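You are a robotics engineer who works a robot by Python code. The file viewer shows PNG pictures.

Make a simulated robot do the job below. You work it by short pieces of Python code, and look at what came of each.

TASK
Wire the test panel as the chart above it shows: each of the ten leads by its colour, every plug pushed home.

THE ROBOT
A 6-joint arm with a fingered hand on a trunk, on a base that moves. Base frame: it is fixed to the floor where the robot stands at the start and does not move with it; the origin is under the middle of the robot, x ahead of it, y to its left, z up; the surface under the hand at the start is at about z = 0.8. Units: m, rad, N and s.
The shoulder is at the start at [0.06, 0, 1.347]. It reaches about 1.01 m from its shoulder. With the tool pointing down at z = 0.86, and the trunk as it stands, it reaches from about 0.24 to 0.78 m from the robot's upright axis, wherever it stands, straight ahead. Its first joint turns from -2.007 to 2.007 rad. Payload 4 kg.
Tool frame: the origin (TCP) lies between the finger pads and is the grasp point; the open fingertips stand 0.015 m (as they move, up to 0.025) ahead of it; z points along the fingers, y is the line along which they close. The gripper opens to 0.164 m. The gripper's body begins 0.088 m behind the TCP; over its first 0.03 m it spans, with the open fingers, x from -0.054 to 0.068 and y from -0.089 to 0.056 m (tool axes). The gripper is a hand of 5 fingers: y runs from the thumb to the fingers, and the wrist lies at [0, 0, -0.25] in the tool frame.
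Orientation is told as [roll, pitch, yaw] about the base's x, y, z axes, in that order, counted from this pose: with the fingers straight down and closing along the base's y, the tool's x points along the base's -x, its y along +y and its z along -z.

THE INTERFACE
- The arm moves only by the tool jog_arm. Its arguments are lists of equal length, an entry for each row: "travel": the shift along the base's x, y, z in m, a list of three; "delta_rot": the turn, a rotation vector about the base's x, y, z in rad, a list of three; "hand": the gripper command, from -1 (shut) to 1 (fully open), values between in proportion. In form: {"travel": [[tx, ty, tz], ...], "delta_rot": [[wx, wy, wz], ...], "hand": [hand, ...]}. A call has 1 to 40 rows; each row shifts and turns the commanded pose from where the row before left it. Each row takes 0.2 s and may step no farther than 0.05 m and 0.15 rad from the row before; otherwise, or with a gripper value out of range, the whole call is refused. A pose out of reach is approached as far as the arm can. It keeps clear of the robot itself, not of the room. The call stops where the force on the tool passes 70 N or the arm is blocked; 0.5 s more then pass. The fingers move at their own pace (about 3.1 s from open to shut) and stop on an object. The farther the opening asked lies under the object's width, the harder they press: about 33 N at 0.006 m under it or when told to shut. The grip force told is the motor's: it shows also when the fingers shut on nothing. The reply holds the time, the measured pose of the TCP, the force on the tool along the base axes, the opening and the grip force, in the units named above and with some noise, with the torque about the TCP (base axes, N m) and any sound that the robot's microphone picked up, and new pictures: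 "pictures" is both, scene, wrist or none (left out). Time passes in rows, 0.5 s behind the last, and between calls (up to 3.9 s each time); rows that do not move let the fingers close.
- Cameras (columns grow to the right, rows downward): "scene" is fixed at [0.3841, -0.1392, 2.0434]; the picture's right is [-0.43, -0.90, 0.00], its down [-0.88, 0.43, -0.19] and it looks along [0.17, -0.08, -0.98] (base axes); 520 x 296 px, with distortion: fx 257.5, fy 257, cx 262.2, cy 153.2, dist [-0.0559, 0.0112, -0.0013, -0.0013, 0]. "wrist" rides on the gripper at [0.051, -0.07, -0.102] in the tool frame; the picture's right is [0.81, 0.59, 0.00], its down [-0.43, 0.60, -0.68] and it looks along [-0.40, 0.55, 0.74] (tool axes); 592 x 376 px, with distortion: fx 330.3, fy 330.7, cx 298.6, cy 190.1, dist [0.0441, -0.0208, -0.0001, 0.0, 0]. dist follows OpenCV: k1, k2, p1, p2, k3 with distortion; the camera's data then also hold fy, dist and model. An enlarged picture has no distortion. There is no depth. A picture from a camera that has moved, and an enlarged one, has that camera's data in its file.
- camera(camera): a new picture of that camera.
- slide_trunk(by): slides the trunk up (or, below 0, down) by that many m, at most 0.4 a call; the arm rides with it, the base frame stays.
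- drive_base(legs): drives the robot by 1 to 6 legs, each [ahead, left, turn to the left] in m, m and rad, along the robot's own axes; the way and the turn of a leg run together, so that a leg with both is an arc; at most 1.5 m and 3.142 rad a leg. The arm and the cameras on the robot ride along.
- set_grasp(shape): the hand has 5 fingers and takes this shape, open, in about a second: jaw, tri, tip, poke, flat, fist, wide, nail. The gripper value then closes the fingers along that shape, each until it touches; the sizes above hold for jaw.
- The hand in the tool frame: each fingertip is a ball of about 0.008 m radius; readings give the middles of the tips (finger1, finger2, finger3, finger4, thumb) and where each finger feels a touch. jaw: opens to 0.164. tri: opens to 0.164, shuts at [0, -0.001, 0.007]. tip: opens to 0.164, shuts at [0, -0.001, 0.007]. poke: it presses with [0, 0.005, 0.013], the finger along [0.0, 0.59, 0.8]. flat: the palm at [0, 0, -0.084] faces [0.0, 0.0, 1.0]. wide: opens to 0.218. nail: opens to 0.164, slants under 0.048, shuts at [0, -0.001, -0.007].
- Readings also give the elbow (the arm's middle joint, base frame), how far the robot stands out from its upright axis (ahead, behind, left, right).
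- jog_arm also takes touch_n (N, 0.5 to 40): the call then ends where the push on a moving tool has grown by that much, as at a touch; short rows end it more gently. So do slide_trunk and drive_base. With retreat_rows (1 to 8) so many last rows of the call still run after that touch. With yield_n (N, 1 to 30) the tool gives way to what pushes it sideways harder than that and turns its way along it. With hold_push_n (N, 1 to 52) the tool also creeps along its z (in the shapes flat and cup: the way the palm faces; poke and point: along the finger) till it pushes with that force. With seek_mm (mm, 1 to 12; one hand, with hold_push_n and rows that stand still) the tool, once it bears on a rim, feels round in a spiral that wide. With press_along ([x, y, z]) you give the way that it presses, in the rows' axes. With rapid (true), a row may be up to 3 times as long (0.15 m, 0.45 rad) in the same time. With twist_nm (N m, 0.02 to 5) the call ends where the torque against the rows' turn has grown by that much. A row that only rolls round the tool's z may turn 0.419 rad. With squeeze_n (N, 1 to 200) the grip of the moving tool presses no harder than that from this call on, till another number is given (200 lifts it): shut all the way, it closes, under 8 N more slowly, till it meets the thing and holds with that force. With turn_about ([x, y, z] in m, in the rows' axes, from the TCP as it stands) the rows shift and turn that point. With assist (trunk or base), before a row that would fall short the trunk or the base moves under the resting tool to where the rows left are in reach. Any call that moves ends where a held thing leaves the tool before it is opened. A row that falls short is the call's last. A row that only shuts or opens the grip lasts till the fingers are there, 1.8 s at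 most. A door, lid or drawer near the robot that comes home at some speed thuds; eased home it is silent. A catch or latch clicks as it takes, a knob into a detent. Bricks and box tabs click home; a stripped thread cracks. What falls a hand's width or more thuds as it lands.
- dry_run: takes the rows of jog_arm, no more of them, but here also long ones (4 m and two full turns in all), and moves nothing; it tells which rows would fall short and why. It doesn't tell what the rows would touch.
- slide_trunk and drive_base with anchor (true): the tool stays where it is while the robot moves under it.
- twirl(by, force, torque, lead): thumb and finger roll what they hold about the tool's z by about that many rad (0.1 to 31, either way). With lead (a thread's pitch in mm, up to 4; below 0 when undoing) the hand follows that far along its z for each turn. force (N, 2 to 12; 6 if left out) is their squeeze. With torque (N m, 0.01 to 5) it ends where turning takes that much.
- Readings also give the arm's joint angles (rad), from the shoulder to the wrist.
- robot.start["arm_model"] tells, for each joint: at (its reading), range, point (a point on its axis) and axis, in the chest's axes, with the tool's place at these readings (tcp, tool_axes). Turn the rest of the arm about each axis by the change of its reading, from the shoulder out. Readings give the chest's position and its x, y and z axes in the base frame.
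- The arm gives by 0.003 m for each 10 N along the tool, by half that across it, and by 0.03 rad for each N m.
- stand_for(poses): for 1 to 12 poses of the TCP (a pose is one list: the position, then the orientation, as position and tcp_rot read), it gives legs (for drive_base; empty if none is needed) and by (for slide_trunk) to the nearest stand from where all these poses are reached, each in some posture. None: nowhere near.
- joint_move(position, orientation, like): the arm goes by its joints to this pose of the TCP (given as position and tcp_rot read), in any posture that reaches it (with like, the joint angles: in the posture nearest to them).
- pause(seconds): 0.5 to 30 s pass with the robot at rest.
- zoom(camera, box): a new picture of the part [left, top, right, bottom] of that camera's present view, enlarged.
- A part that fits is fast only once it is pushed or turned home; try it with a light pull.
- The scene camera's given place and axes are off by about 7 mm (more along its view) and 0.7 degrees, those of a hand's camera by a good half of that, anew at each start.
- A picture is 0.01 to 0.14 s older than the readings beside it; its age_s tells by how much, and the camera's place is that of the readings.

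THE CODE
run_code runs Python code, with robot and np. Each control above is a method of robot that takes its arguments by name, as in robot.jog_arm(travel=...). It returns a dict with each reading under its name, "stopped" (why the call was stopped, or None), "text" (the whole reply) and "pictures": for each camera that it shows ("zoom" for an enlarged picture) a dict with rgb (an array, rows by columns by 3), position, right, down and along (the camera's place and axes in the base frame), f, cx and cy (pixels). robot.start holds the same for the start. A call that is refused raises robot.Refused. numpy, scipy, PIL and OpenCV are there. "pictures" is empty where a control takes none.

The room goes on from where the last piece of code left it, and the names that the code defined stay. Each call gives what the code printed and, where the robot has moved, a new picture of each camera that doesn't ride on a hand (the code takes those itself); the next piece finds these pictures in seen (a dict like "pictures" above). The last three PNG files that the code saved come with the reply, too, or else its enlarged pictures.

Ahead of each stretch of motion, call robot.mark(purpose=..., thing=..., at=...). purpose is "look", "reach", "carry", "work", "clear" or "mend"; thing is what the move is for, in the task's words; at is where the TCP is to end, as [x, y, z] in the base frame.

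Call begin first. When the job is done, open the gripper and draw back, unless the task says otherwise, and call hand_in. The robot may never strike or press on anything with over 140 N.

Request:
begin()

```text
The code runs in /workdir/runs/start0.
time_s: 0.0
position: [0.2903, -0.3422, 1.1896]
tcp_rot: [0.0, 0.0, -0.001]
contact_force: [-0.4, 0.2, -0.3]
ft_torque: [0.0, 0.01, -0.05]
width: 0.1641
grasp_force: 0.0
shape: jaw
fingertips: [[0.0846, -0.0282, 0.0066], [0.0534, 0.0734, 0.0063], [-0.0532, 0.0737, 0.0071], [-0.0853, -0.028, 0.007], [-0.0003, -0.0899, 0.0064]]
joint angles: [0.981, 0.15, 0.0, 2.178, 0.0, 0.813, -2.552]
elbow: [0.111, -0.0761, 1.6902]
trunk travel left (down, up): [-0.875, 0.115]
robot x, y, heading: [-0.0009, 0.0006, -0.001]
stands out: [0.386, 0.308, 0.308, 0.441]
chest position: [0.0006, -0.0008, 1.3467]
chest axes: [[1.0, 0.0, -0.0004], [0.0, 1.0, 0.0003], [0.0004, -0.0003, 1.0]]
at 0 s; pictures: scene
```

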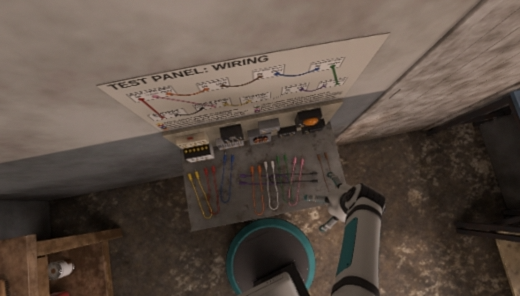

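```python
from PIL import Image
import json
print({k:(v if k!='pictures' else None) for k,v in robot.start.items() if k not in('text',)})
def save(p,name,s=1):
    im=Image.fromarray(p['rgb'])
    if s!=1: im=im.resize((int(im.width*s),int(im.height*s)),Image.LANCZOS)
    im.save(name)
z=robot.zoom(camera='scene',box=[90,25,400,150]); print(z['text']); 
p=z['pictures']['zoom']; print({k:v for k,v in p.items() if k!='rgb'},p['rgb'].shape); save(p,'a.png')
z=robot.zoom(camera='scene',box=[160,100,360,235]); p=z['pictures']['zoom']; save(p,'b.png')
w=robot.camera(camera='wrist'); p=w['pictures']['wrist']; print({k:v for k,v in p.items() if k!='rgb'}); save(p,'c.png',2)
```

```text
{'stopped': None, 'time_s': 0.0, 'position': [0.2903, -0.3422, 1.1896], 'tcp_rot': [0.0, 0.0, -0.001], 'contact_force': [-0.4, 0.2, -0.3], 'ft_torque': [0.0, 0.01, -0.05], 'width': 0.1641, 'grasp_force': 0.0, 'shape': 'jaw', 'fingertips': [[0.0846, -0.0282, 0.0066], [0.0534, 0.0734, 0.0063], [-0.0532, 0.0737, 0.0071], [-0.0853, -0.028, 0.007], [-0.0003, -0.0899, 0.0064]], 'joint angles': [0.981, 0.15, 0.0, 2.178, 0.0, 0.813, -2.552], 'elbow': [0.111, -0.0761, 1.6902], 'trunk travel left (down, up)': [-0.875, 0.115], 'robot x, y, heading': [-0.0009, 0.0006, -0.001], 'stands out': [0.386, 0.308, 0.308, 0.441], 'chest position': [0.0006, -0.0008, 1.3467], 'chest axes': [[1.0, 0.0, -0.0004], [0.0, 1.0, 0.0003], [0.0004, -0.0003, 1.0]], 'pictures': None, 'arm_model': {'at': [0.98088, 0.15062, 0.0, 2.17765, -0.00017, 0.81315, -2.5515], 'range': [[-1.95477, 1.95477], [-0.31416, 2.70526], [0.0, 0.0], [0.03491, 2.56563], [-2.86234, 2.86234], [-1.41372, 1.41372], [-3.00197, 3.00197]], 'point': [[0.0595, 0.0003, -0.0996], [0.0595, 0.0003, 0.0004], [0.0683, -0.0128, 0.105], [0.1102, -0.0756, 0.3433], [0.1774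, -0.1759, 0.2828], [0.2886, -0.3419, 0.094], [0.2886, -0.3419, 0.024]], 'axis': [[0.0004, -0.0003, -1.0], [0.8309, 0.5564, 0.0002], [0.0, 0.0, 0.0], [0.8309, 0.5564, 0.0002], [0.4045, -0.6039, -0.6868], [0.8309, 0.5565, 0.0], [0.0003, -0.0004, -1.0]], 'slides': [False, False, False, False, False, False, False], 'tcp': [0.2887, -0.342, -0.156], 'tool_axes': [[-1.0, 0.0, -0.0003], [0.0, 1.0, -0.0004], [0.0003, -0.0004, -1.0]]}}
1.63 times; it has an f, cx and cy of its own
{'position': array([ 0.3841, -0.1392,  2.0434]), 'right': array([-0.4332, -0.9013,  0.    ]), 'down': array([-0.8847,  0.4252, -0.1914]), 'along': array([ 0.1725, -0.0829, -0.9815]), 'f': 418.9, 'cx': 289.0, 'cy': 257.8, 'age_s': 0.098} (295, 520, 3)
{'position': array([ 0.238 , -0.4117,  1.2911]), 'right': array([-0.8091,  0.5877,  0.001 ]), 'down': array([0.4332, 0.5952, 0.6769]), 'along': array([ 0.3971,  0.5481, -0.7361]), 'f': 330.3, 'cx': 298.6, 'cy': 190.1, 'fy': 330.7, 'dist': array([ 0.0441, -0.0208, -0.0001,  0.    ,  0.    ]), 'model': 'radial', 'age_s': 0.041}
at 0 s; pictures: a.png, b.png, c.png
```

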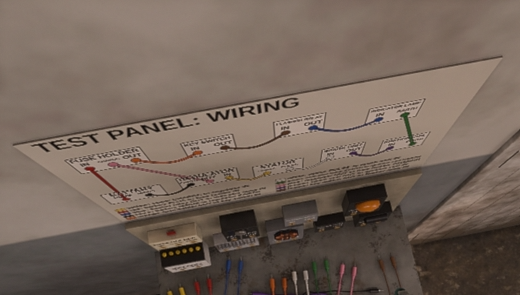

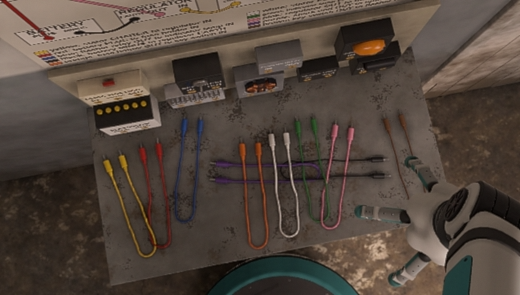

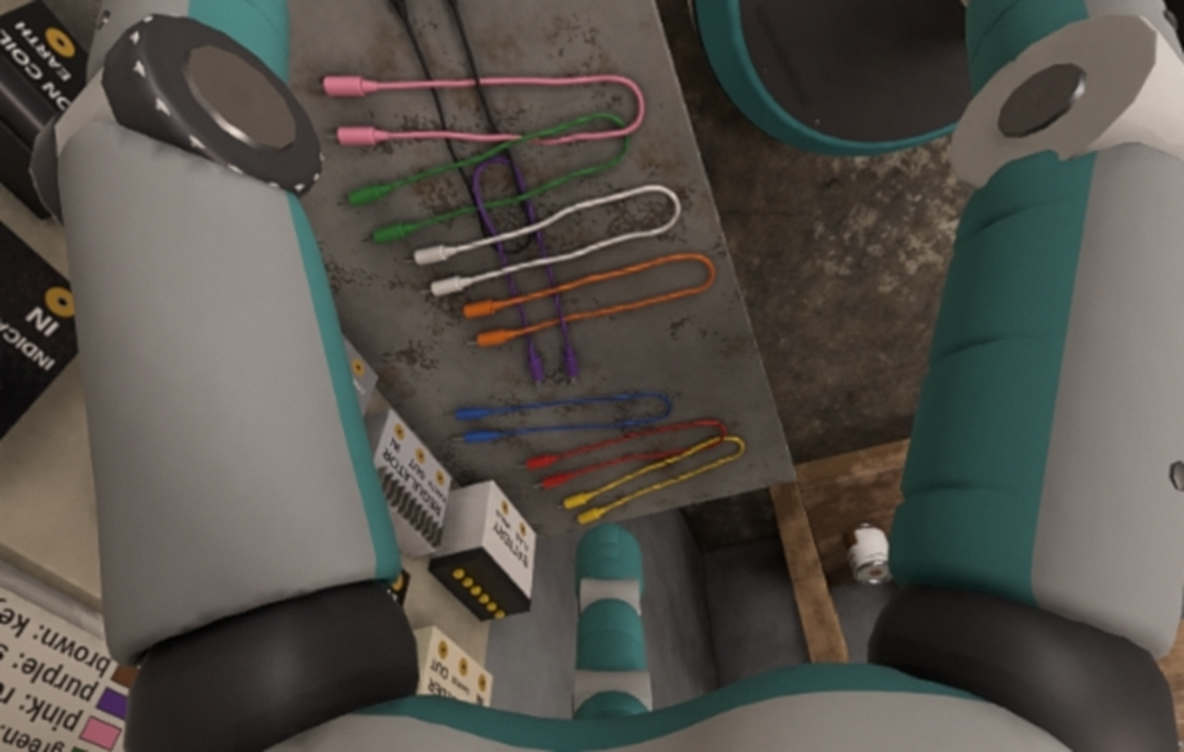

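```python
import cv2
def zoom(cam,box):
    return robot.zoom(camera=cam,box=box)['pictures']['zoom']
def ray(p,uv):
    uv=np.atleast_2d(np.array(uv,float))
    if 'dist' in p and p['dist'] is not None:
        K=np.array([[p['f'],0,p['cx']],[0,p.get('fy',p['f']),p['cy']],[0,0,1]])
        n=cv2.undistortPoints(uv[:,None,:],K,np.array(p['dist'],float))[:,0]
    else:
        n=np.c_[(uv[:,0]-p['cx'])/p['f'],(uv[:,1]-p['cy'])/p.get('fy',p['f'])]
    d=n[:,:1]*p['right']+n[:,1:]*p['down']+p['along']
    return d
def proj(p,P):
    P=np.atleast_2d(np.array(P,float))-p['position']
    z=P@p['along']; x=P@p['right']/z; y=P@p['down']/z
    if 'dist' in p and p['dist'] is not None:
        k1,k2,p1,p2,k3=p['dist']; r2=x*x+y*y; k=1+k1*r2+k2*r2**2+k3*r2**3
        x,y=x*k+2*p1*x*y+p2*(r2+2*x*x), y*k+p1*(r2+2*y*y)+2*p2*x*y
    return np.c_[x*p['f']+p['cx'], y*p.get('fy',p['f'])+p['cy']]
def onplane(p,uv,ax,val):
    d=ray(p,uv); t=(val-p['position'][ax])/d[:,ax]
    return p['position']+d*t[:,None]
S=robot.camera(camera='scene')['pictures']['scene']
print(onplane(S,[[192,230],[345,213],[179,176],[330,124],[180,140]],2,0.8))
a=zoom('scene',[120,75,220,135]); save(a,'a.png',2)
b=zoom('scene',[195,60,295,125]); save(b,'b.png',2)
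c=zoom('scene',[265,50,365,115]); save(c,'c.png',2)
print(a['f'])
```

```text
[[ 0.41352566  0.21157634  0.8       ]
 [ 0.17033977 -0.47331409  0.8       ]
 [ 0.67562765  0.16936448  0.8       ]
 [ 0.58978062 -0.61859271  0.8       ]
 [ 0.84085978  0.09651011  0.8       ]]
1238.2
at 0 s; pictures: a.png, b.png, c.png
```

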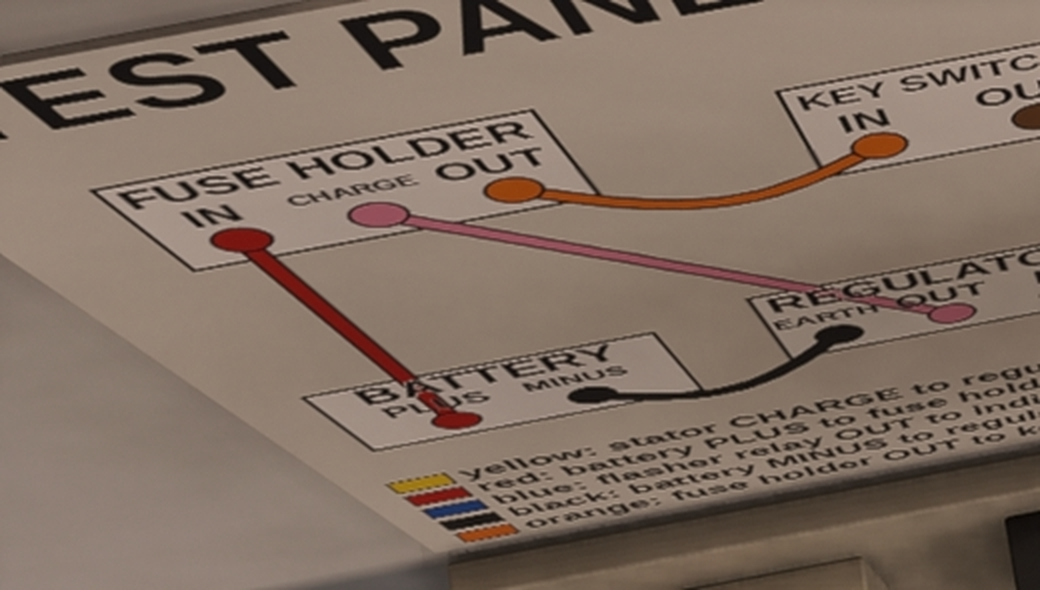

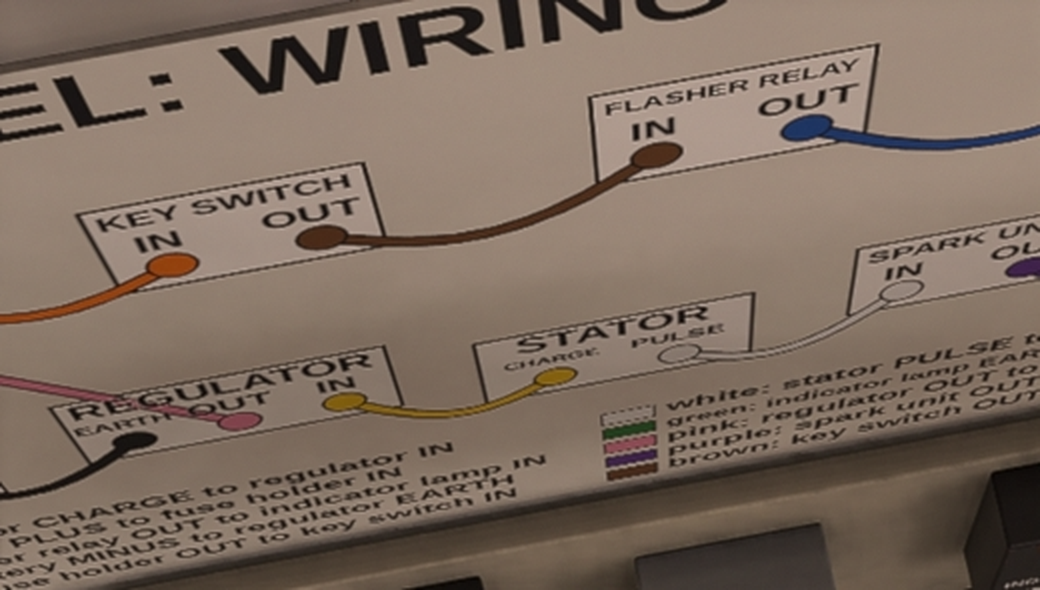

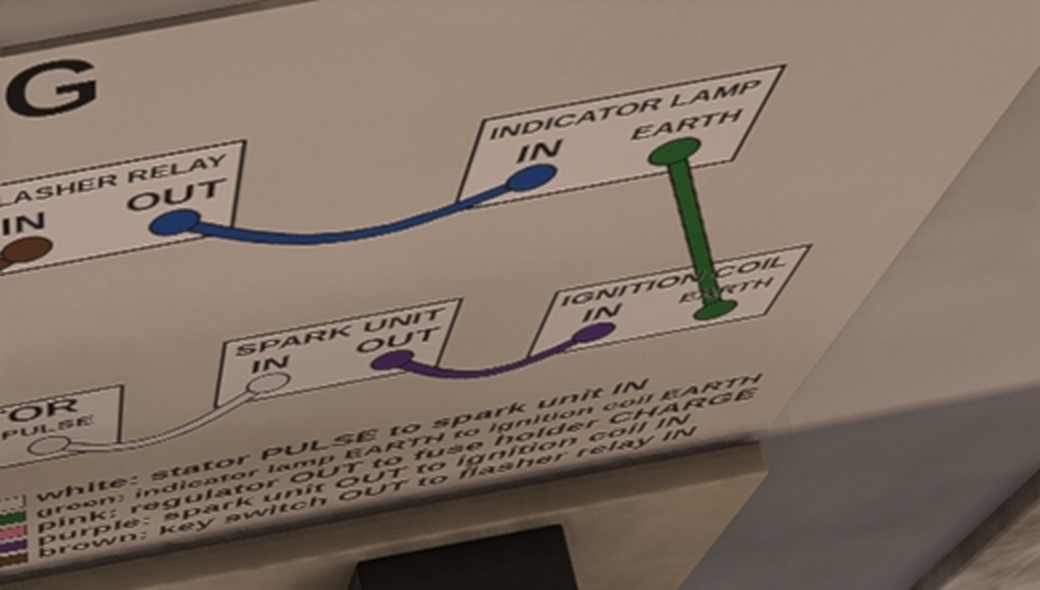

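```python
a=zoom('scene',[170,120,250,170]); save(a,'a.png',2)
b=zoom('scene',[215,110,295,160]); save(b,'b.png',2)
c=zoom('scene',[265,95,345,145]); save(c,'c.png',2)
```

```text
at 0 s; pictures: a.png, b.png, c.png
```

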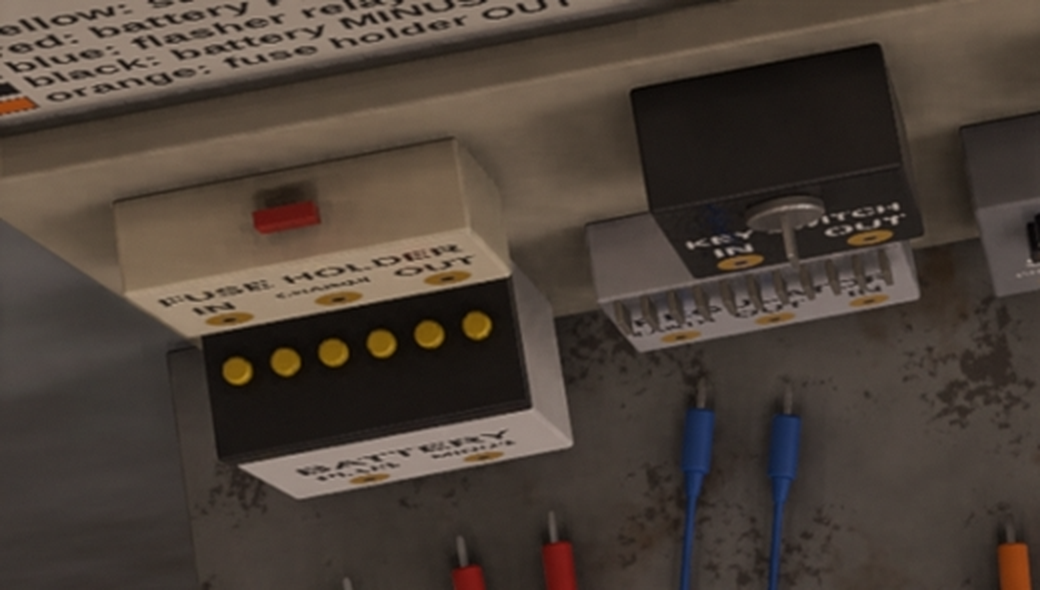

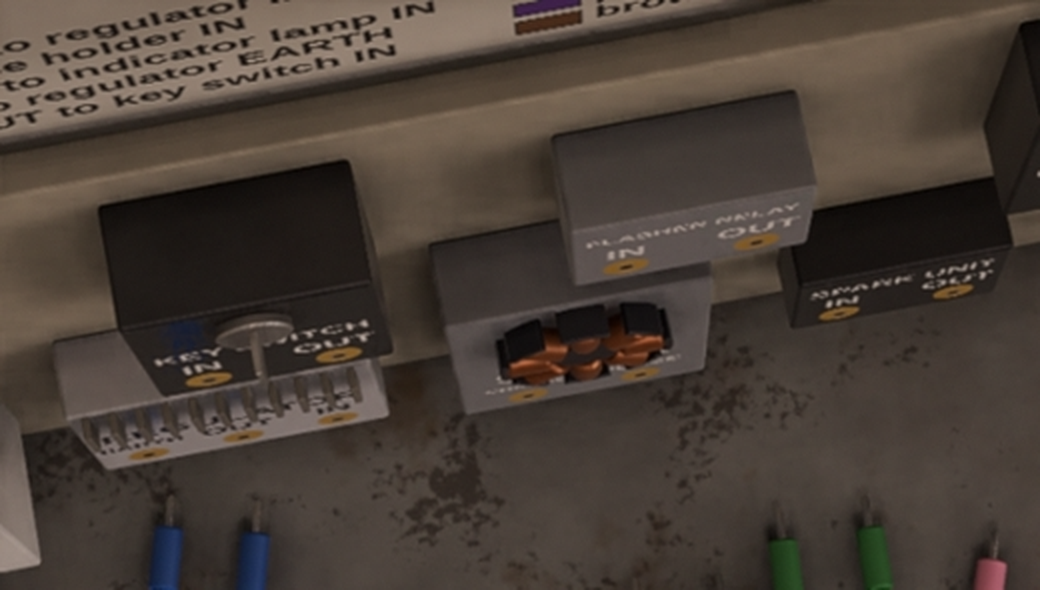

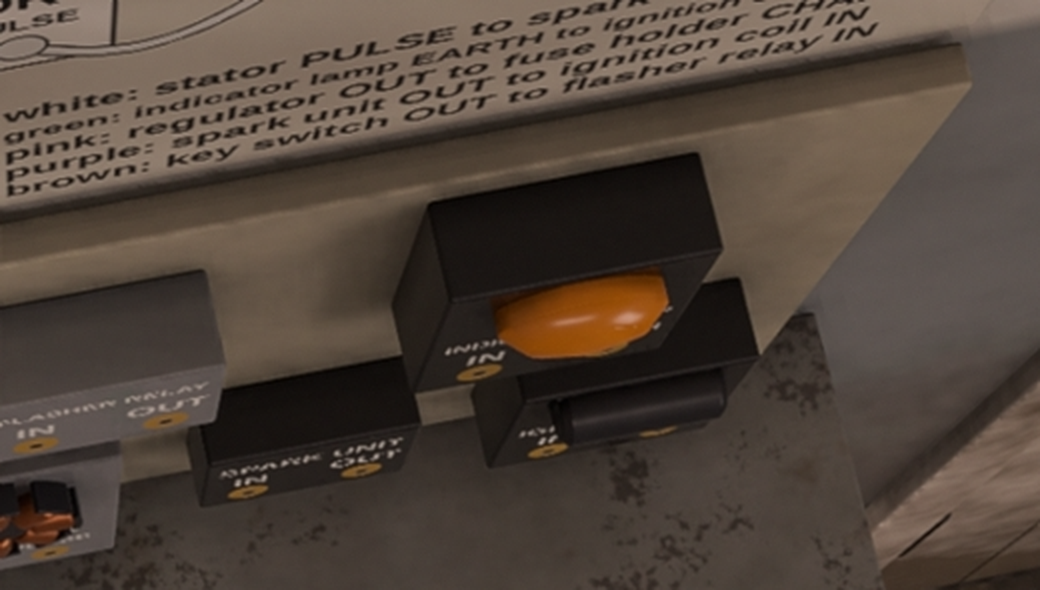

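```python
a=zoom('scene',[170,150,270,230]); save(a,'a.png',2)
b=zoom('scene',[225,145,325,220]); save(b,'b.png',2)
c=zoom('scene',[275,130,355,200]); save(c,'c.png',2)
```

```text
at 0 s; pictures: a.png, b.png, c.png
```

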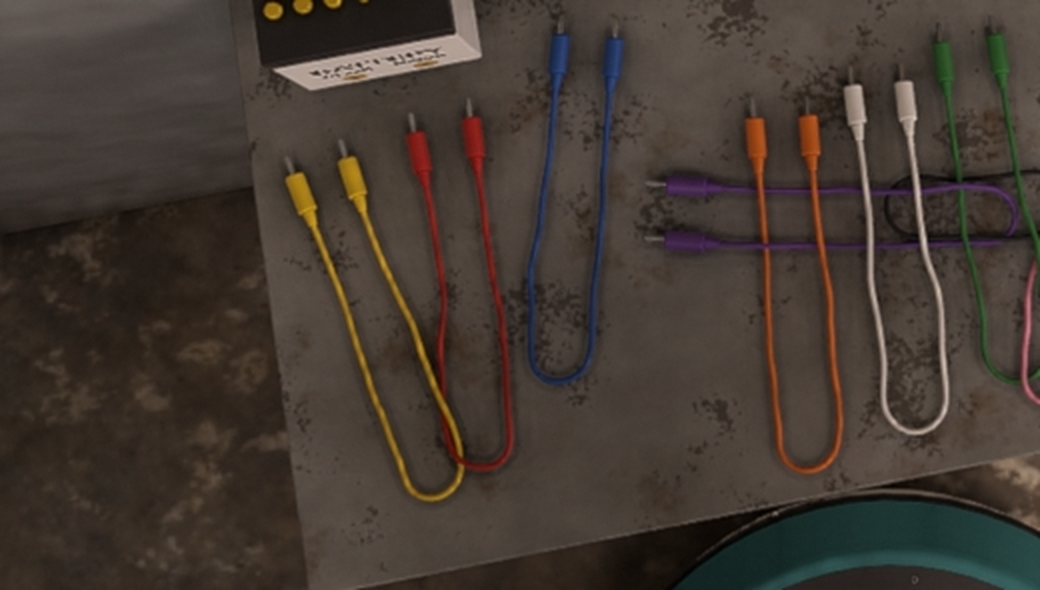

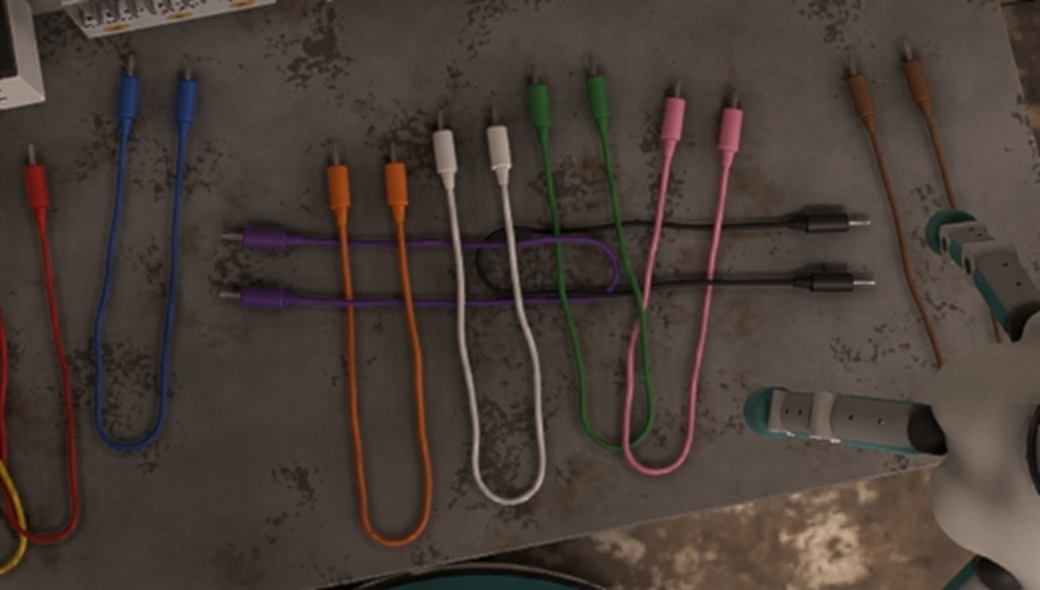

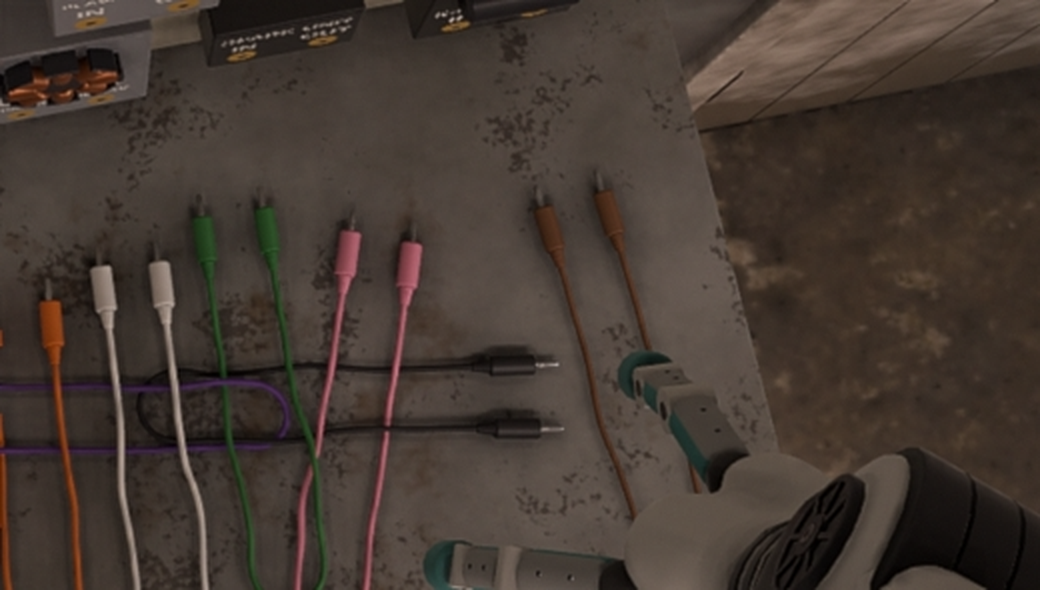

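```python
import pickle,os
LOG=[]
def st():
    return robot.camera(camera='wrist')
W0=robot.camera(camera='wrist')
print({k:v for k,v in W0.items() if k not in('pictures','text')})
a=zoom('wrist',[160,170,320,370]); save(a,'a.png',2)
b=zoom('wrist',[150,20,330,200]); save(b,'b.png',2)
c=zoom('wrist',[0,0,120,376]); save(c,'c.png',2)
Wa,Wb,Wc=a,b,c
for p in (a,b,c): print(p['rgb'].shape,p['f'],p['cx'],p['cy'],p['along'])
```

```text
{'stopped': None, 'taken': ''}
(380, 592, 3) 634.0 407.5 38.5 [ 0.3971  0.5481 -0.7361]
(380, 592, 3) 704.4 419.6 358.5 [ 0.3971  0.5481 -0.7361]
(380, 592, 3) 340.2 302.2 191.8 [ 0.3971  0.5481 -0.7361]
at 0 s; pictures: a.png, b.png, c.png
```

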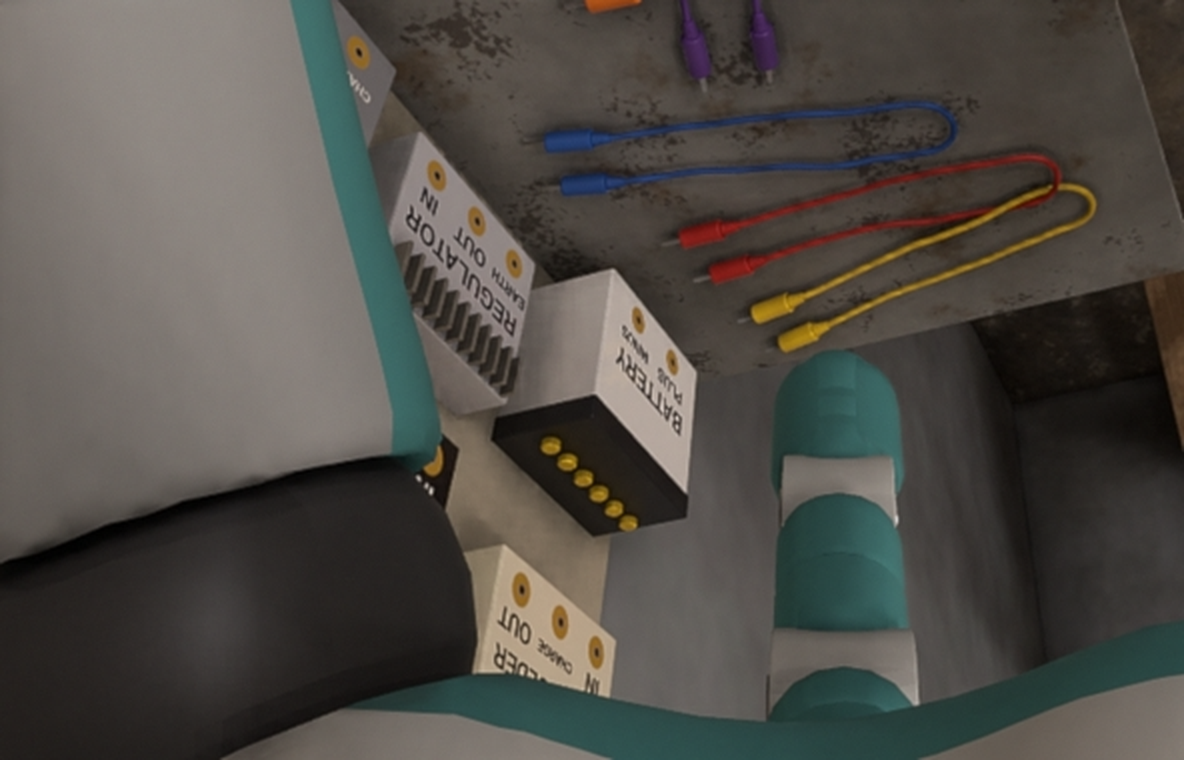

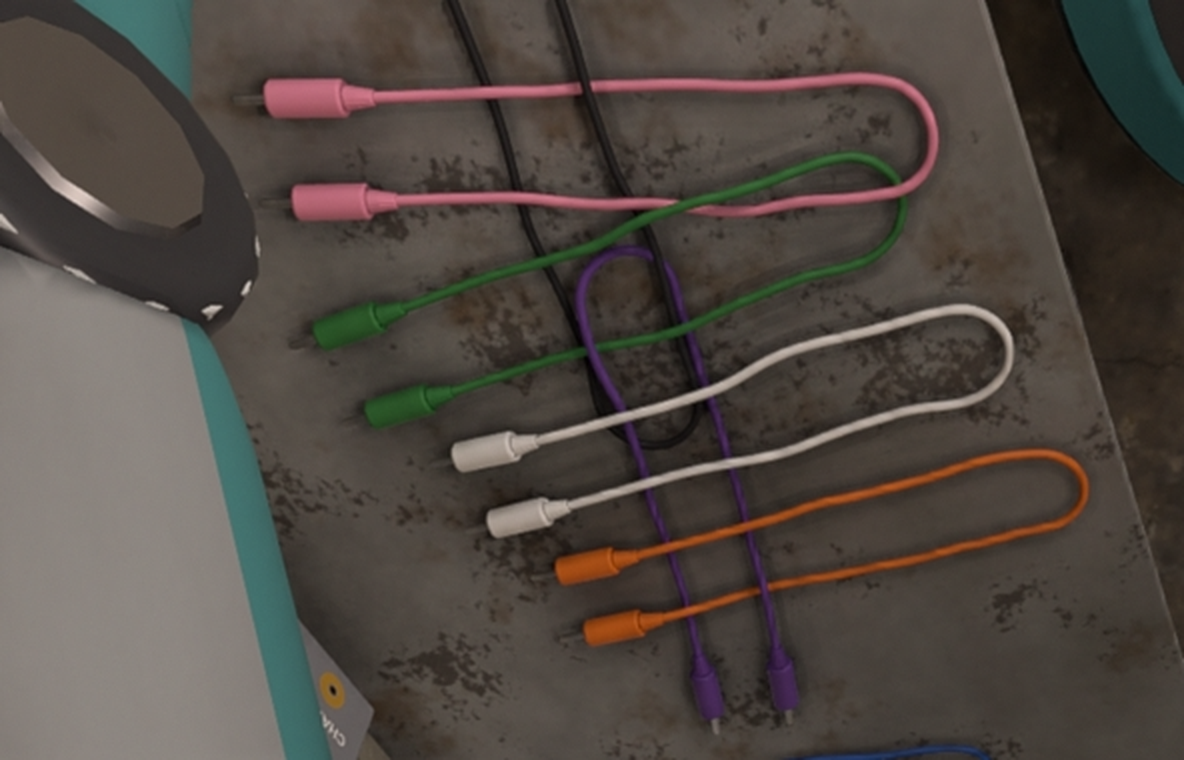

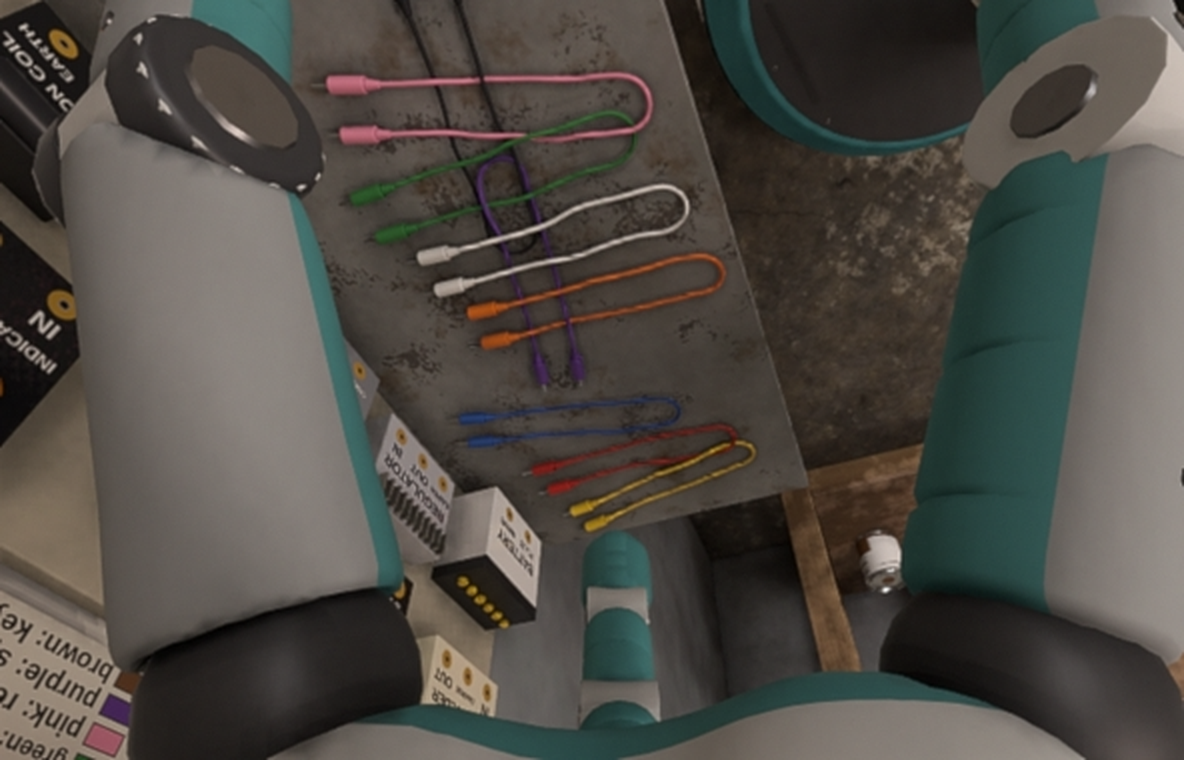

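```python
Sa=zoom('scene',[170,120,250,170]); Sb=zoom('scene',[215,110,295,160]); Sc=zoom('scene',[265,95,345,145])
Ta=zoom('scene',[170,150,270,230]); Tb=zoom('scene',[225,145,325,220]); Tc=zoom('scene',[275,130,355,200])
def h(uv,s=2): return (np.array(uv,float)+0.5)/s-0.5
def tri(obs):
    A=np.zeros((3,3));b=np.zeros(3);L=[]
    for p,uv in obs:
        d=ray(p,uv)[0]; d/=np.linalg.norm(d); M=np.eye(3)-np.outer(d,d); A+=M;b+=M@p['position'];L.append((M,p['position']))
    X=np.linalg.solve(A,b)
    return X,[np.linalg.norm(M@(X-o)) for M,o in L]
np.set_printoptions(precision=4,suppress=True,linewidth=160)
M={'bat+':((369,479),(672,361)),'bat-':((483,457),(638,319)),'regE':((680,337),(514,263)),'regO':((774,319),(477,220)),'regI':((869,301),(436,175)),
'fusI':((229,319),(596,652)),'fusC':((339,298),(560,622)),'fusO':((448,278),(521,589))}
R0={}
for k,(s,w) in M.items():
    X,e=tri([(Sa,h(s)),(Wa,h(w))]); R0[k]=X; print(k,X,np.array(e))
for k,o in {'staC':[(Sb,h((528,395))),(Wa,h((358,52)))],'coilE':[(Sc,h((657,431))),(Wc,h((62,43)))],'lampI':[(Sc,h((479,373))),(Wc,h((62,305)))],
 'y1':[(Ta,h((300,193))),(Wa,h((797,339)))],'y2':[(Ta,h((351,177))),(Wa,h((770,309)))],'b1':[(Ta,h((560,55))),(Wa,h((584,185)))],
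 'o1':[(Tb,h((338,187))),(Wb,h((613,628)))],'w2':[(Tb,h((499,147))),(Wb,h((483,451)))],'p2':[(Tb,h((731,130))),(Wb,h((304,98)))],'p1':[(Tb,h((673,119))),(Wb,h((330,202)))]}.items():
    X,e=tri(o); R0[k]=X; print(k,X,np.array(e))
```

```text
bat+ [0.6923 0.0568 0.8423] [0.0058 0.0058]
bat- [0.6803 0.012  0.8433] [0.0061 0.0061]
regE [ 0.6869 -0.0795  0.8585] [0.0069 0.0069]
regO [ 0.6772 -0.1163  0.8588] [0.0072 0.0072]
regI [ 0.667  -0.1535  0.8606] [0.0073 0.0073]
fusI [0.7219 0.0523 1.011 ] [0.0061 0.0061]
fusC [0.7118 0.0148 1.0117] [0.0064 0.0064]
fusO [ 0.7019 -0.0223  1.0119] [0.0065 0.0065]
staC [ 0.6454 -0.2262  0.8487] [0.0081 0.0081]
coilE [ 0.5719 -0.5096  0.8617] [0.0104 0.0104]
lampI [ 0.5952 -0.4173  1.0028] [0.01 0.01]
y1 [0.6469 0.1244 0.8062] [0.0045 0.0045]
y2 [0.6424 0.09   0.8054] [0.0044 0.0044]
b1 [ 0.6555 -0.0668  0.8096] [0.0061 0.0061]
o1 [ 0.5483 -0.1608  0.8145] [0.0056 0.0056]
w2 [ 0.5268 -0.2597  0.8192] [0.0066 0.0066]
p2 [ 0.4738 -0.3899  0.8271] [0.0079 0.0079]
p1 [ 0.4955 -0.3619  0.8237] [0.0078 0.0078]
at 0 s; pictures: 022_zoom.png, 023_zoom.png, 024_zoom.png
```

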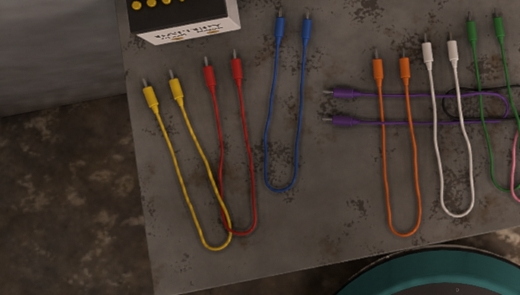

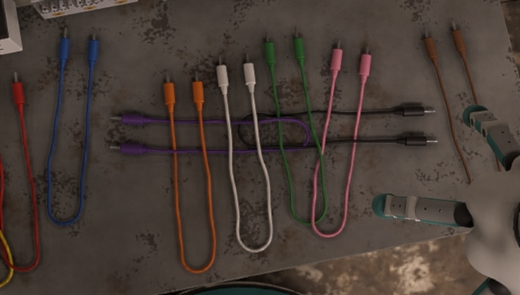

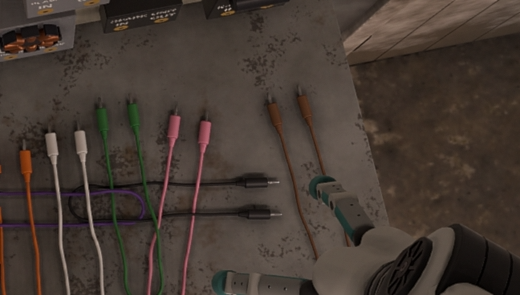

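```python
from scipy.spatial.transform import Rotation as Rot
from scipy.optimize import least_squares
AM=robot.start['arm_model']
AT=np.array(AM['at']); PT=np.array(AM['point']); AX=np.array(AM['axis']); RG=np.array(AM['range'])
TCP0=np.array(AM['tcp']); RT0=np.array(AM['tool_axes']).T
J=[0,1,3,4,5,6]
Rdef=np.diag([-1.,1,-1])
def rpy2R(r): return Rot.from_euler('xyz',r).as_matrix()@Rdef
def R2rpy(R): return Rot.from_matrix(R@Rdef).as_euler('xyz')
def fk(q,chest=np.array([0.0006,-0.0008,1.3467]),pts=False):
    R=np.eye(3);t=np.zeros(3);out=[]
    for j in J:
        out.append(R@PT[j]+t+chest)
        Rj=Rot.from_rotvec(AX[j]/np.linalg.norm(AX[j])*(q[j]-AT[j])).as_matrix()
        t=t+R@(PT[j]-Rj@PT[j]); R=R@Rj
    if pts: return np.array(out)
    return R@TCP0+t+chest,R@RT0
def ik(p,R,q0,chest=np.array([0.0006,-0.0008,1.3467])):
    def f(x):
        q=np.zeros(7);q[J]=x;pp,RR=fk(q,chest)
        return np.r_[pp-p,0.3*Rot.from_matrix(RR@R.T).as_rotvec()]
    r=least_squares(f,np.array(q0)[J],method='lm'); q=np.zeros(7);q[J]=r.x
    return q,np.linalg.norm(r.fun)
def Rz(a): return Rot.from_euler('z',a).as_matrix()
def Rgrasp(head,tilt,baz):
    # baz: tool azimuth (deg) of the lowest/rear side; head: heading of the plug (rad)
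    f=np.array([np.cos(head),np.sin(head),0]);up=np.array([0,0,1.])
    z=np.sin(tilt)*f-np.cos(tilt)*up; b=-np.cos(tilt)*f-np.sin(tilt)*up; c=np.cross(z,b)
    a=np.radians(baz)
    x=np.cos(a)*b-np.sin(a)*c; y=np.sin(a)*b+np.cos(a)*c
    return np.c_[x,y,z]
D=np.radians
print(fk(AT,pts=True))
for baz in (18,90):
  print('baz',baz)
  for nm,p,hd in [('y1',(0.647,0.124,0.81),-5),('o1',(0.548,-0.16,0.81),-23),('p2',(0.474,-0.39,0.81),-35),('br',(0.46,-0.55,0.81),-10),('pur',(0.53,-0.1,0.81),65),('blk',(0.40,-0.43,0.81),-115),
     ('bat+',(0.67,0.06,0.85),-15),('staC',(0.62,-0.22,0.85),-15),('coilE',(0.55,-0.5,0.86),-15),('fusI',(0.70,0.06,1.01),-15),('key',(0.64,-0.15,1.01),-15),('lampE',(0.55,-0.47,1.0),-15)]:
    q,e=ik(np.array(p),Rgrasp(D(hd),D(50),baz),[0.3,0.5,0,2.0,0,-0.5,-2.5 if baz==18 else -3.5]); print(nm,q,round(e,4))
```

```text
[[ 0.0601 -0.0005  1.2471]
 [ 0.0601 -0.0005  1.3471]
 [ 0.1108 -0.0764  1.69  ]
 [ 0.178  -0.1767  1.6295]
 [ 0.2892 -0.3427  1.4407]
 [ 0.2892 -0.3427  1.3707]]
baz 18
y1 [-0.3426  1.3929  0.      1.6805  0.4559 -0.8107 -1.9238] 0.0
o1 [ 0.2653  1.3809  0.      1.933   0.1207 -1.0433 -1.8578] 0.0
p2 [ 0.8277  1.38    0.      1.7936 -0.2112 -0.9036 -1.8937] 0.0
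br [ 1.1825  1.5323  0.      1.1798 -1.412  -0.7155 -1.318 ] 0.0
pur [ 0.6122  1.4293  0.      1.5073 -1.9054 -0.925  -1.6307] 0.0
blk [ 0.5465  1.4456  0.      1.4464  1.6724 -0.8716 -2.2121] 0.0
bat+ [-0.2536  1.2919  0.      1.7246  0.5761 -0.7654 -1.9735] 0.0
staC [ 0.4256  1.2777  0.      1.8052 -0.1725 -0.8145 -1.8716] 0.0
coilE [ 0.9754  1.3699  0.      1.3809 -1.0458 -0.6179 -1.4397] 0.0
fusI [-0.2373  0.888   0.      1.9183  0.7136 -0.5944 -2.1698] 0.0
key [ 0.2479  0.8248  0.      2.1081  0.0173 -0.6637 -1.8894] 0.0
lampE [ 0.9429  0.9795  0.      1.7308 -1.0577 -0.5865 -1.3892] 0.0
baz 90
y1 [-0.3424  1.3928  0.      1.6806  0.4557 -0.8107 -3.1804] 0.0
o1 [ 0.2655  1.3808  0.      1.9331  0.1205 -1.0432 -3.1145] 0.0
p2 [ 0.8279  1.3799  0.      1.7936 -0.2113 -0.9035 -3.1504] 0.0
br [ 1.1826  1.5324  0.      1.1796 -1.4123 -0.7155 -2.5744] 0.0
pur [ 0.6122  1.4293  0.      1.5071 -1.9054 -0.925  -2.8872] 0.0
blk [ 0.5465  1.4455  0.      1.4467  1.6722 -0.8716 -3.4686] 0.0
bat+ [-0.2534  1.2919  0.      1.7247  0.576  -0.7654 -3.2301] 0.0
staC [ 0.4258  1.2777  0.      1.8052 -0.1727 -0.8144 -3.1282] 0.0
coilE [ 0.9754  1.3699  0.      1.3807 -1.0461 -0.6178 -2.6961] 0.0
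fusI [-0.2372  0.8879  0.      1.9184  0.7135 -0.5944 -3.4264] 0.0
key [ 0.2481  0.8248  0.      2.1081  0.0171 -0.6636 -3.146 ] 0.0
lampE [ 0.943   0.9795  0.      1.7307 -1.058  -0.5865 -2.6456] 0.0
at 0 s; pictures: none, as the robot has not moved
```

```python
a=zoom('wrist',[225,50,324,113]); save(a,'a.png',2)
b=zoom('wrist',[215,105,314,168]); save(b,'b.png',2)
c=zoom('wrist',[150,25,249,88]); save(c,'c.png',2); print(c['f'])
```

```text
1998.1
at 0 s; pictures: a.png, b.png, c.png
```

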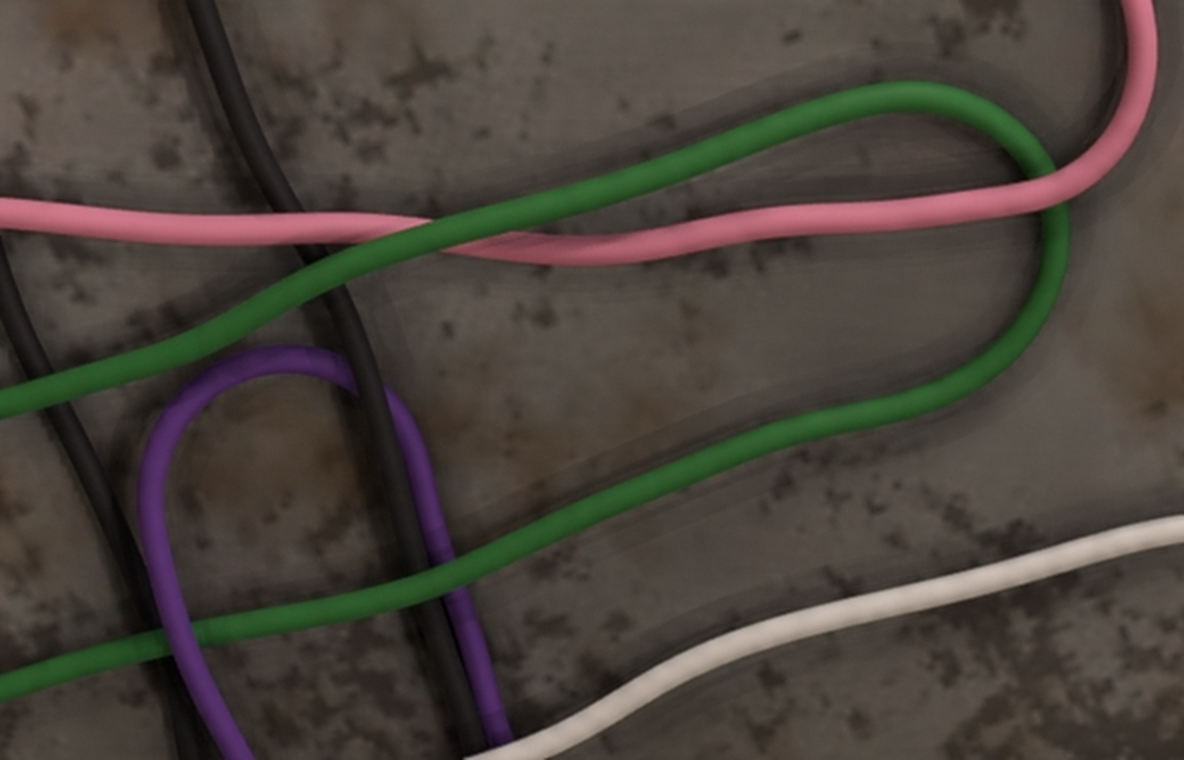

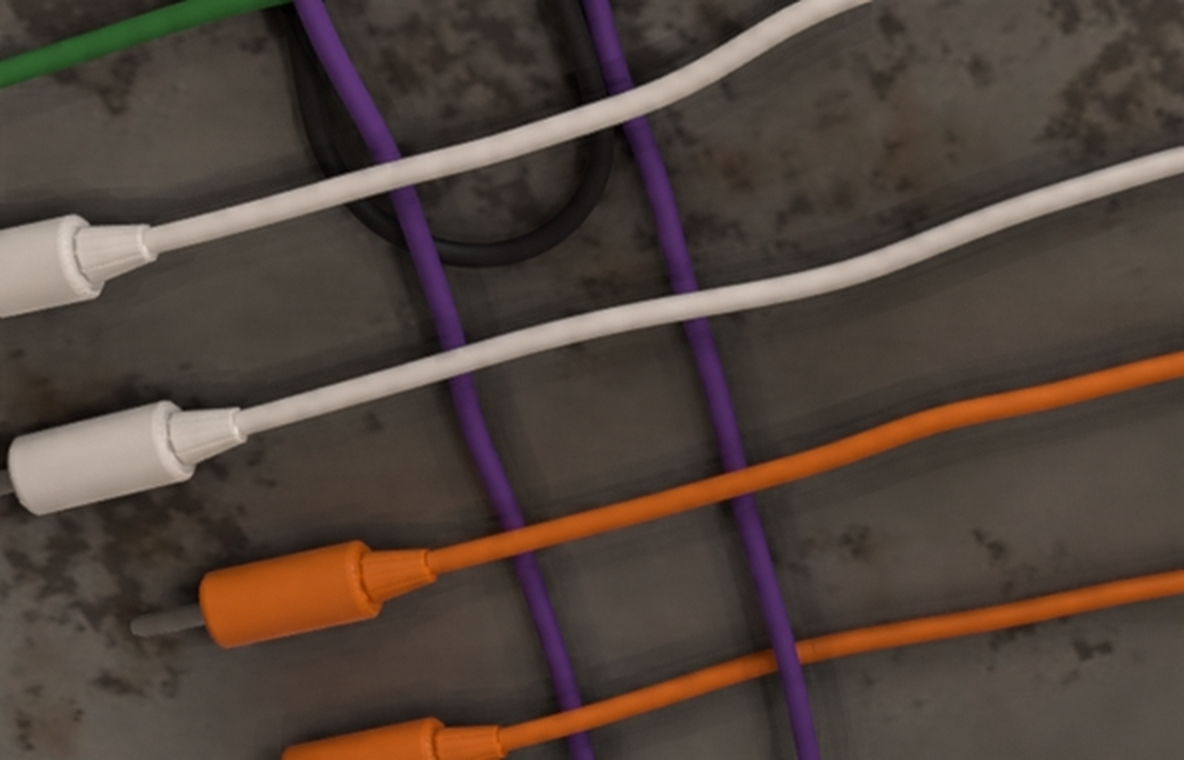

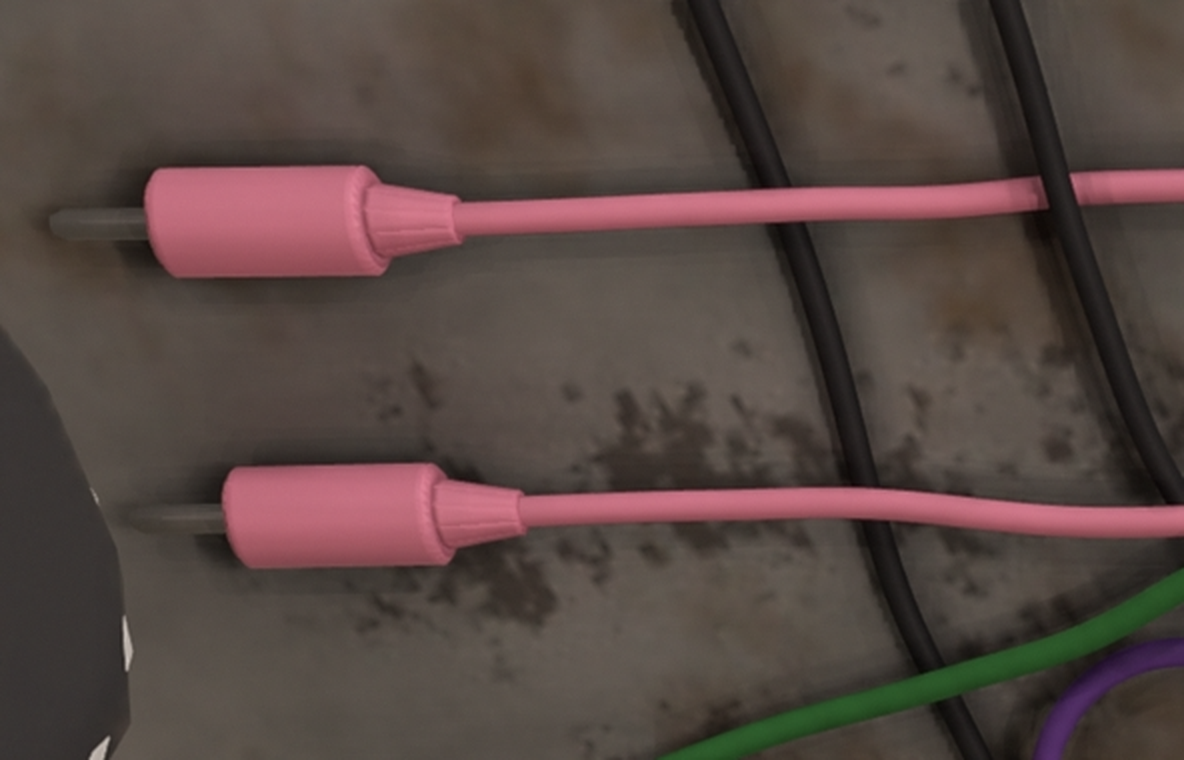

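```python
HD=D(-15)
def nu(P):
    P=np.array(P,float); return P@Rz(HD)
def xy(N):
    return np.array(N,float)@Rz(HD).T
p1=xy([0.50,-0.29,0.98]); R1=Rgrasp(HD,D(50),18)
q1,e=ik(p1,R1,[0.8,1.0,0,2.0,0,-0.8,-1.8]); print(p1,q1,e,R2rpy(R1))
for s in np.linspace(0,1,9):
    p,R=fk(AT+(q1-AT)*s); print(nu(p),R[:,2])
for i in range(4):
    p=robot.camera(camera='wrist')['pictures']['wrist']; print(p['position'],p['along'],p['right'])
a=zoom('scene',[190,190,230,225]); save(a,'a.png',2)
```

```text
[ 0.4079 -0.4095  0.98  ] [ 1.1457  0.9008  0.      2.1035 -0.9847 -0.7905 -1.7353] 1.612357175469933e-16 [-0.3529 -0.8162  0.2062]
[ 0.3682 -0.2562  1.1907] [ 0.0003 -0.0004 -1.    ]
[ 0.3796 -0.3021  1.1569] [ 0.005  -0.1386 -0.9903]
[ 0.3948 -0.3386  1.1258] [ 0.042  -0.2556 -0.9659]
[ 0.4135 -0.3637  1.0964] [ 0.1127 -0.3434 -0.9324]
[ 0.4347 -0.3755  1.0679] [ 0.2137 -0.3949 -0.8935]
[ 0.4563 -0.3734  1.0406] [ 0.3377 -0.4054 -0.8494]
[ 0.476  -0.3573  1.0156] [ 0.4745 -0.3735 -0.7971]
[ 0.4913 -0.3287  0.9947] [ 0.6125 -0.3019 -0.7306]
[ 0.5  -0.29  0.98] [ 0.7399 -0.1983 -0.6428]
[ 0.238  -0.4117  1.2911] [ 0.3971  0.5481 -0.7361] [-0.8091  0.5877  0.001 ]
[ 0.238  -0.4117  1.2911] [ 0.3971  0.5481 -0.7361] [-0.8091  0.5877  0.001 ]
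[ 0.238  -0.4117  1.2911] [ 0.3971  0.5481 -0.7361] [-0.8091  0.5877  0.001 ]
[ 0.238  -0.4117  1.2911] [ 0.3971  0.5481 -0.7361] [-0.8091  0.5877  0.001 ]
at 0 s; pictures: a.png
```

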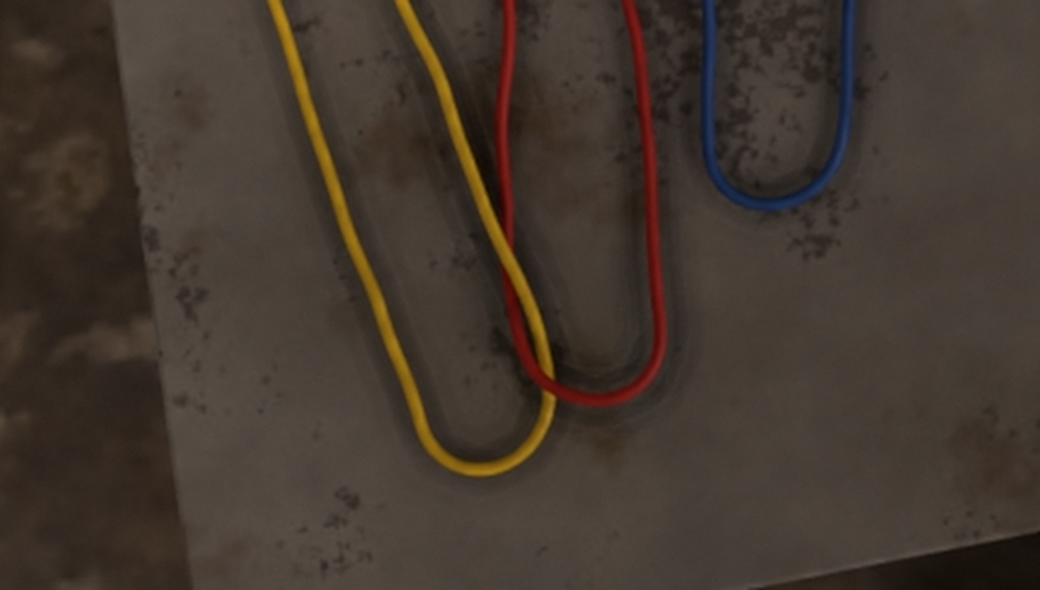

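```python
VIEWS=[]   # list of dict(pose, pics)
def brief(r):
    print('t',r['time_s'],'pos',np.array(r['position']),'nu',nu(r['position']),'F',r['contact_force'],'w',r['width'],'g',r['grasp_force'],'stop',r['stopped'])
VIEWS.append(dict(r=robot.start,pics=[Wa,Wb,Wc]))
robot.mark(purpose='look',thing='sockets of the test panel, on the way to the white lead',at=list(p1))
r=robot.joint_move(position=list(p1),orientation=list(R2rpy(R1)),like=list(q1))
print(r['text']); last=r
w=robot.camera(camera='wrist')['pictures']['wrist']; save(w,'a.png',2)
s=zoom('scene',[240,120,380,230]); save(s,'b.png',2)
```

```text
time_s: 3.9
position: [0.4082, -0.4106, 0.9795]
tcp_rot: [-0.354, -0.816, 0.209]
contact_force: [-0.8, 0.4, -0.3]
ft_torque: [0.0, 0.01, -0.02]
width: 0.1641
grasp_force: 0.0
shape: jaw
fingertips: [[0.086, -0.028, 0.0066], [0.0534, 0.0734, 0.0063], [-0.0532, 0.0737, 0.0071], [-0.0863, -0.0276, 0.0072], [-0.0003, -0.0899, 0.0064]]
joint angles: [1.145, 0.895, 0.0, 2.107, -0.984, -0.791, -1.738]
elbow: [0.1848, -0.2721, 1.5354]
trunk travel left (down, up): [-0.875, 0.115]
robot x, y, heading: [-0.0009, 0.0006, -0.001]
stands out: [0.482, 0.308, 0.308, 0.51]
chest position: [0.0011, -0.0016, 1.3468]
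chest axes: [[1.0, 0.0, -0.0006], [0.0, 1.0, 0.001], [0.0006, -0.001, 1.0]]
at 4 s; pictures: scene, a.png, b.png
```

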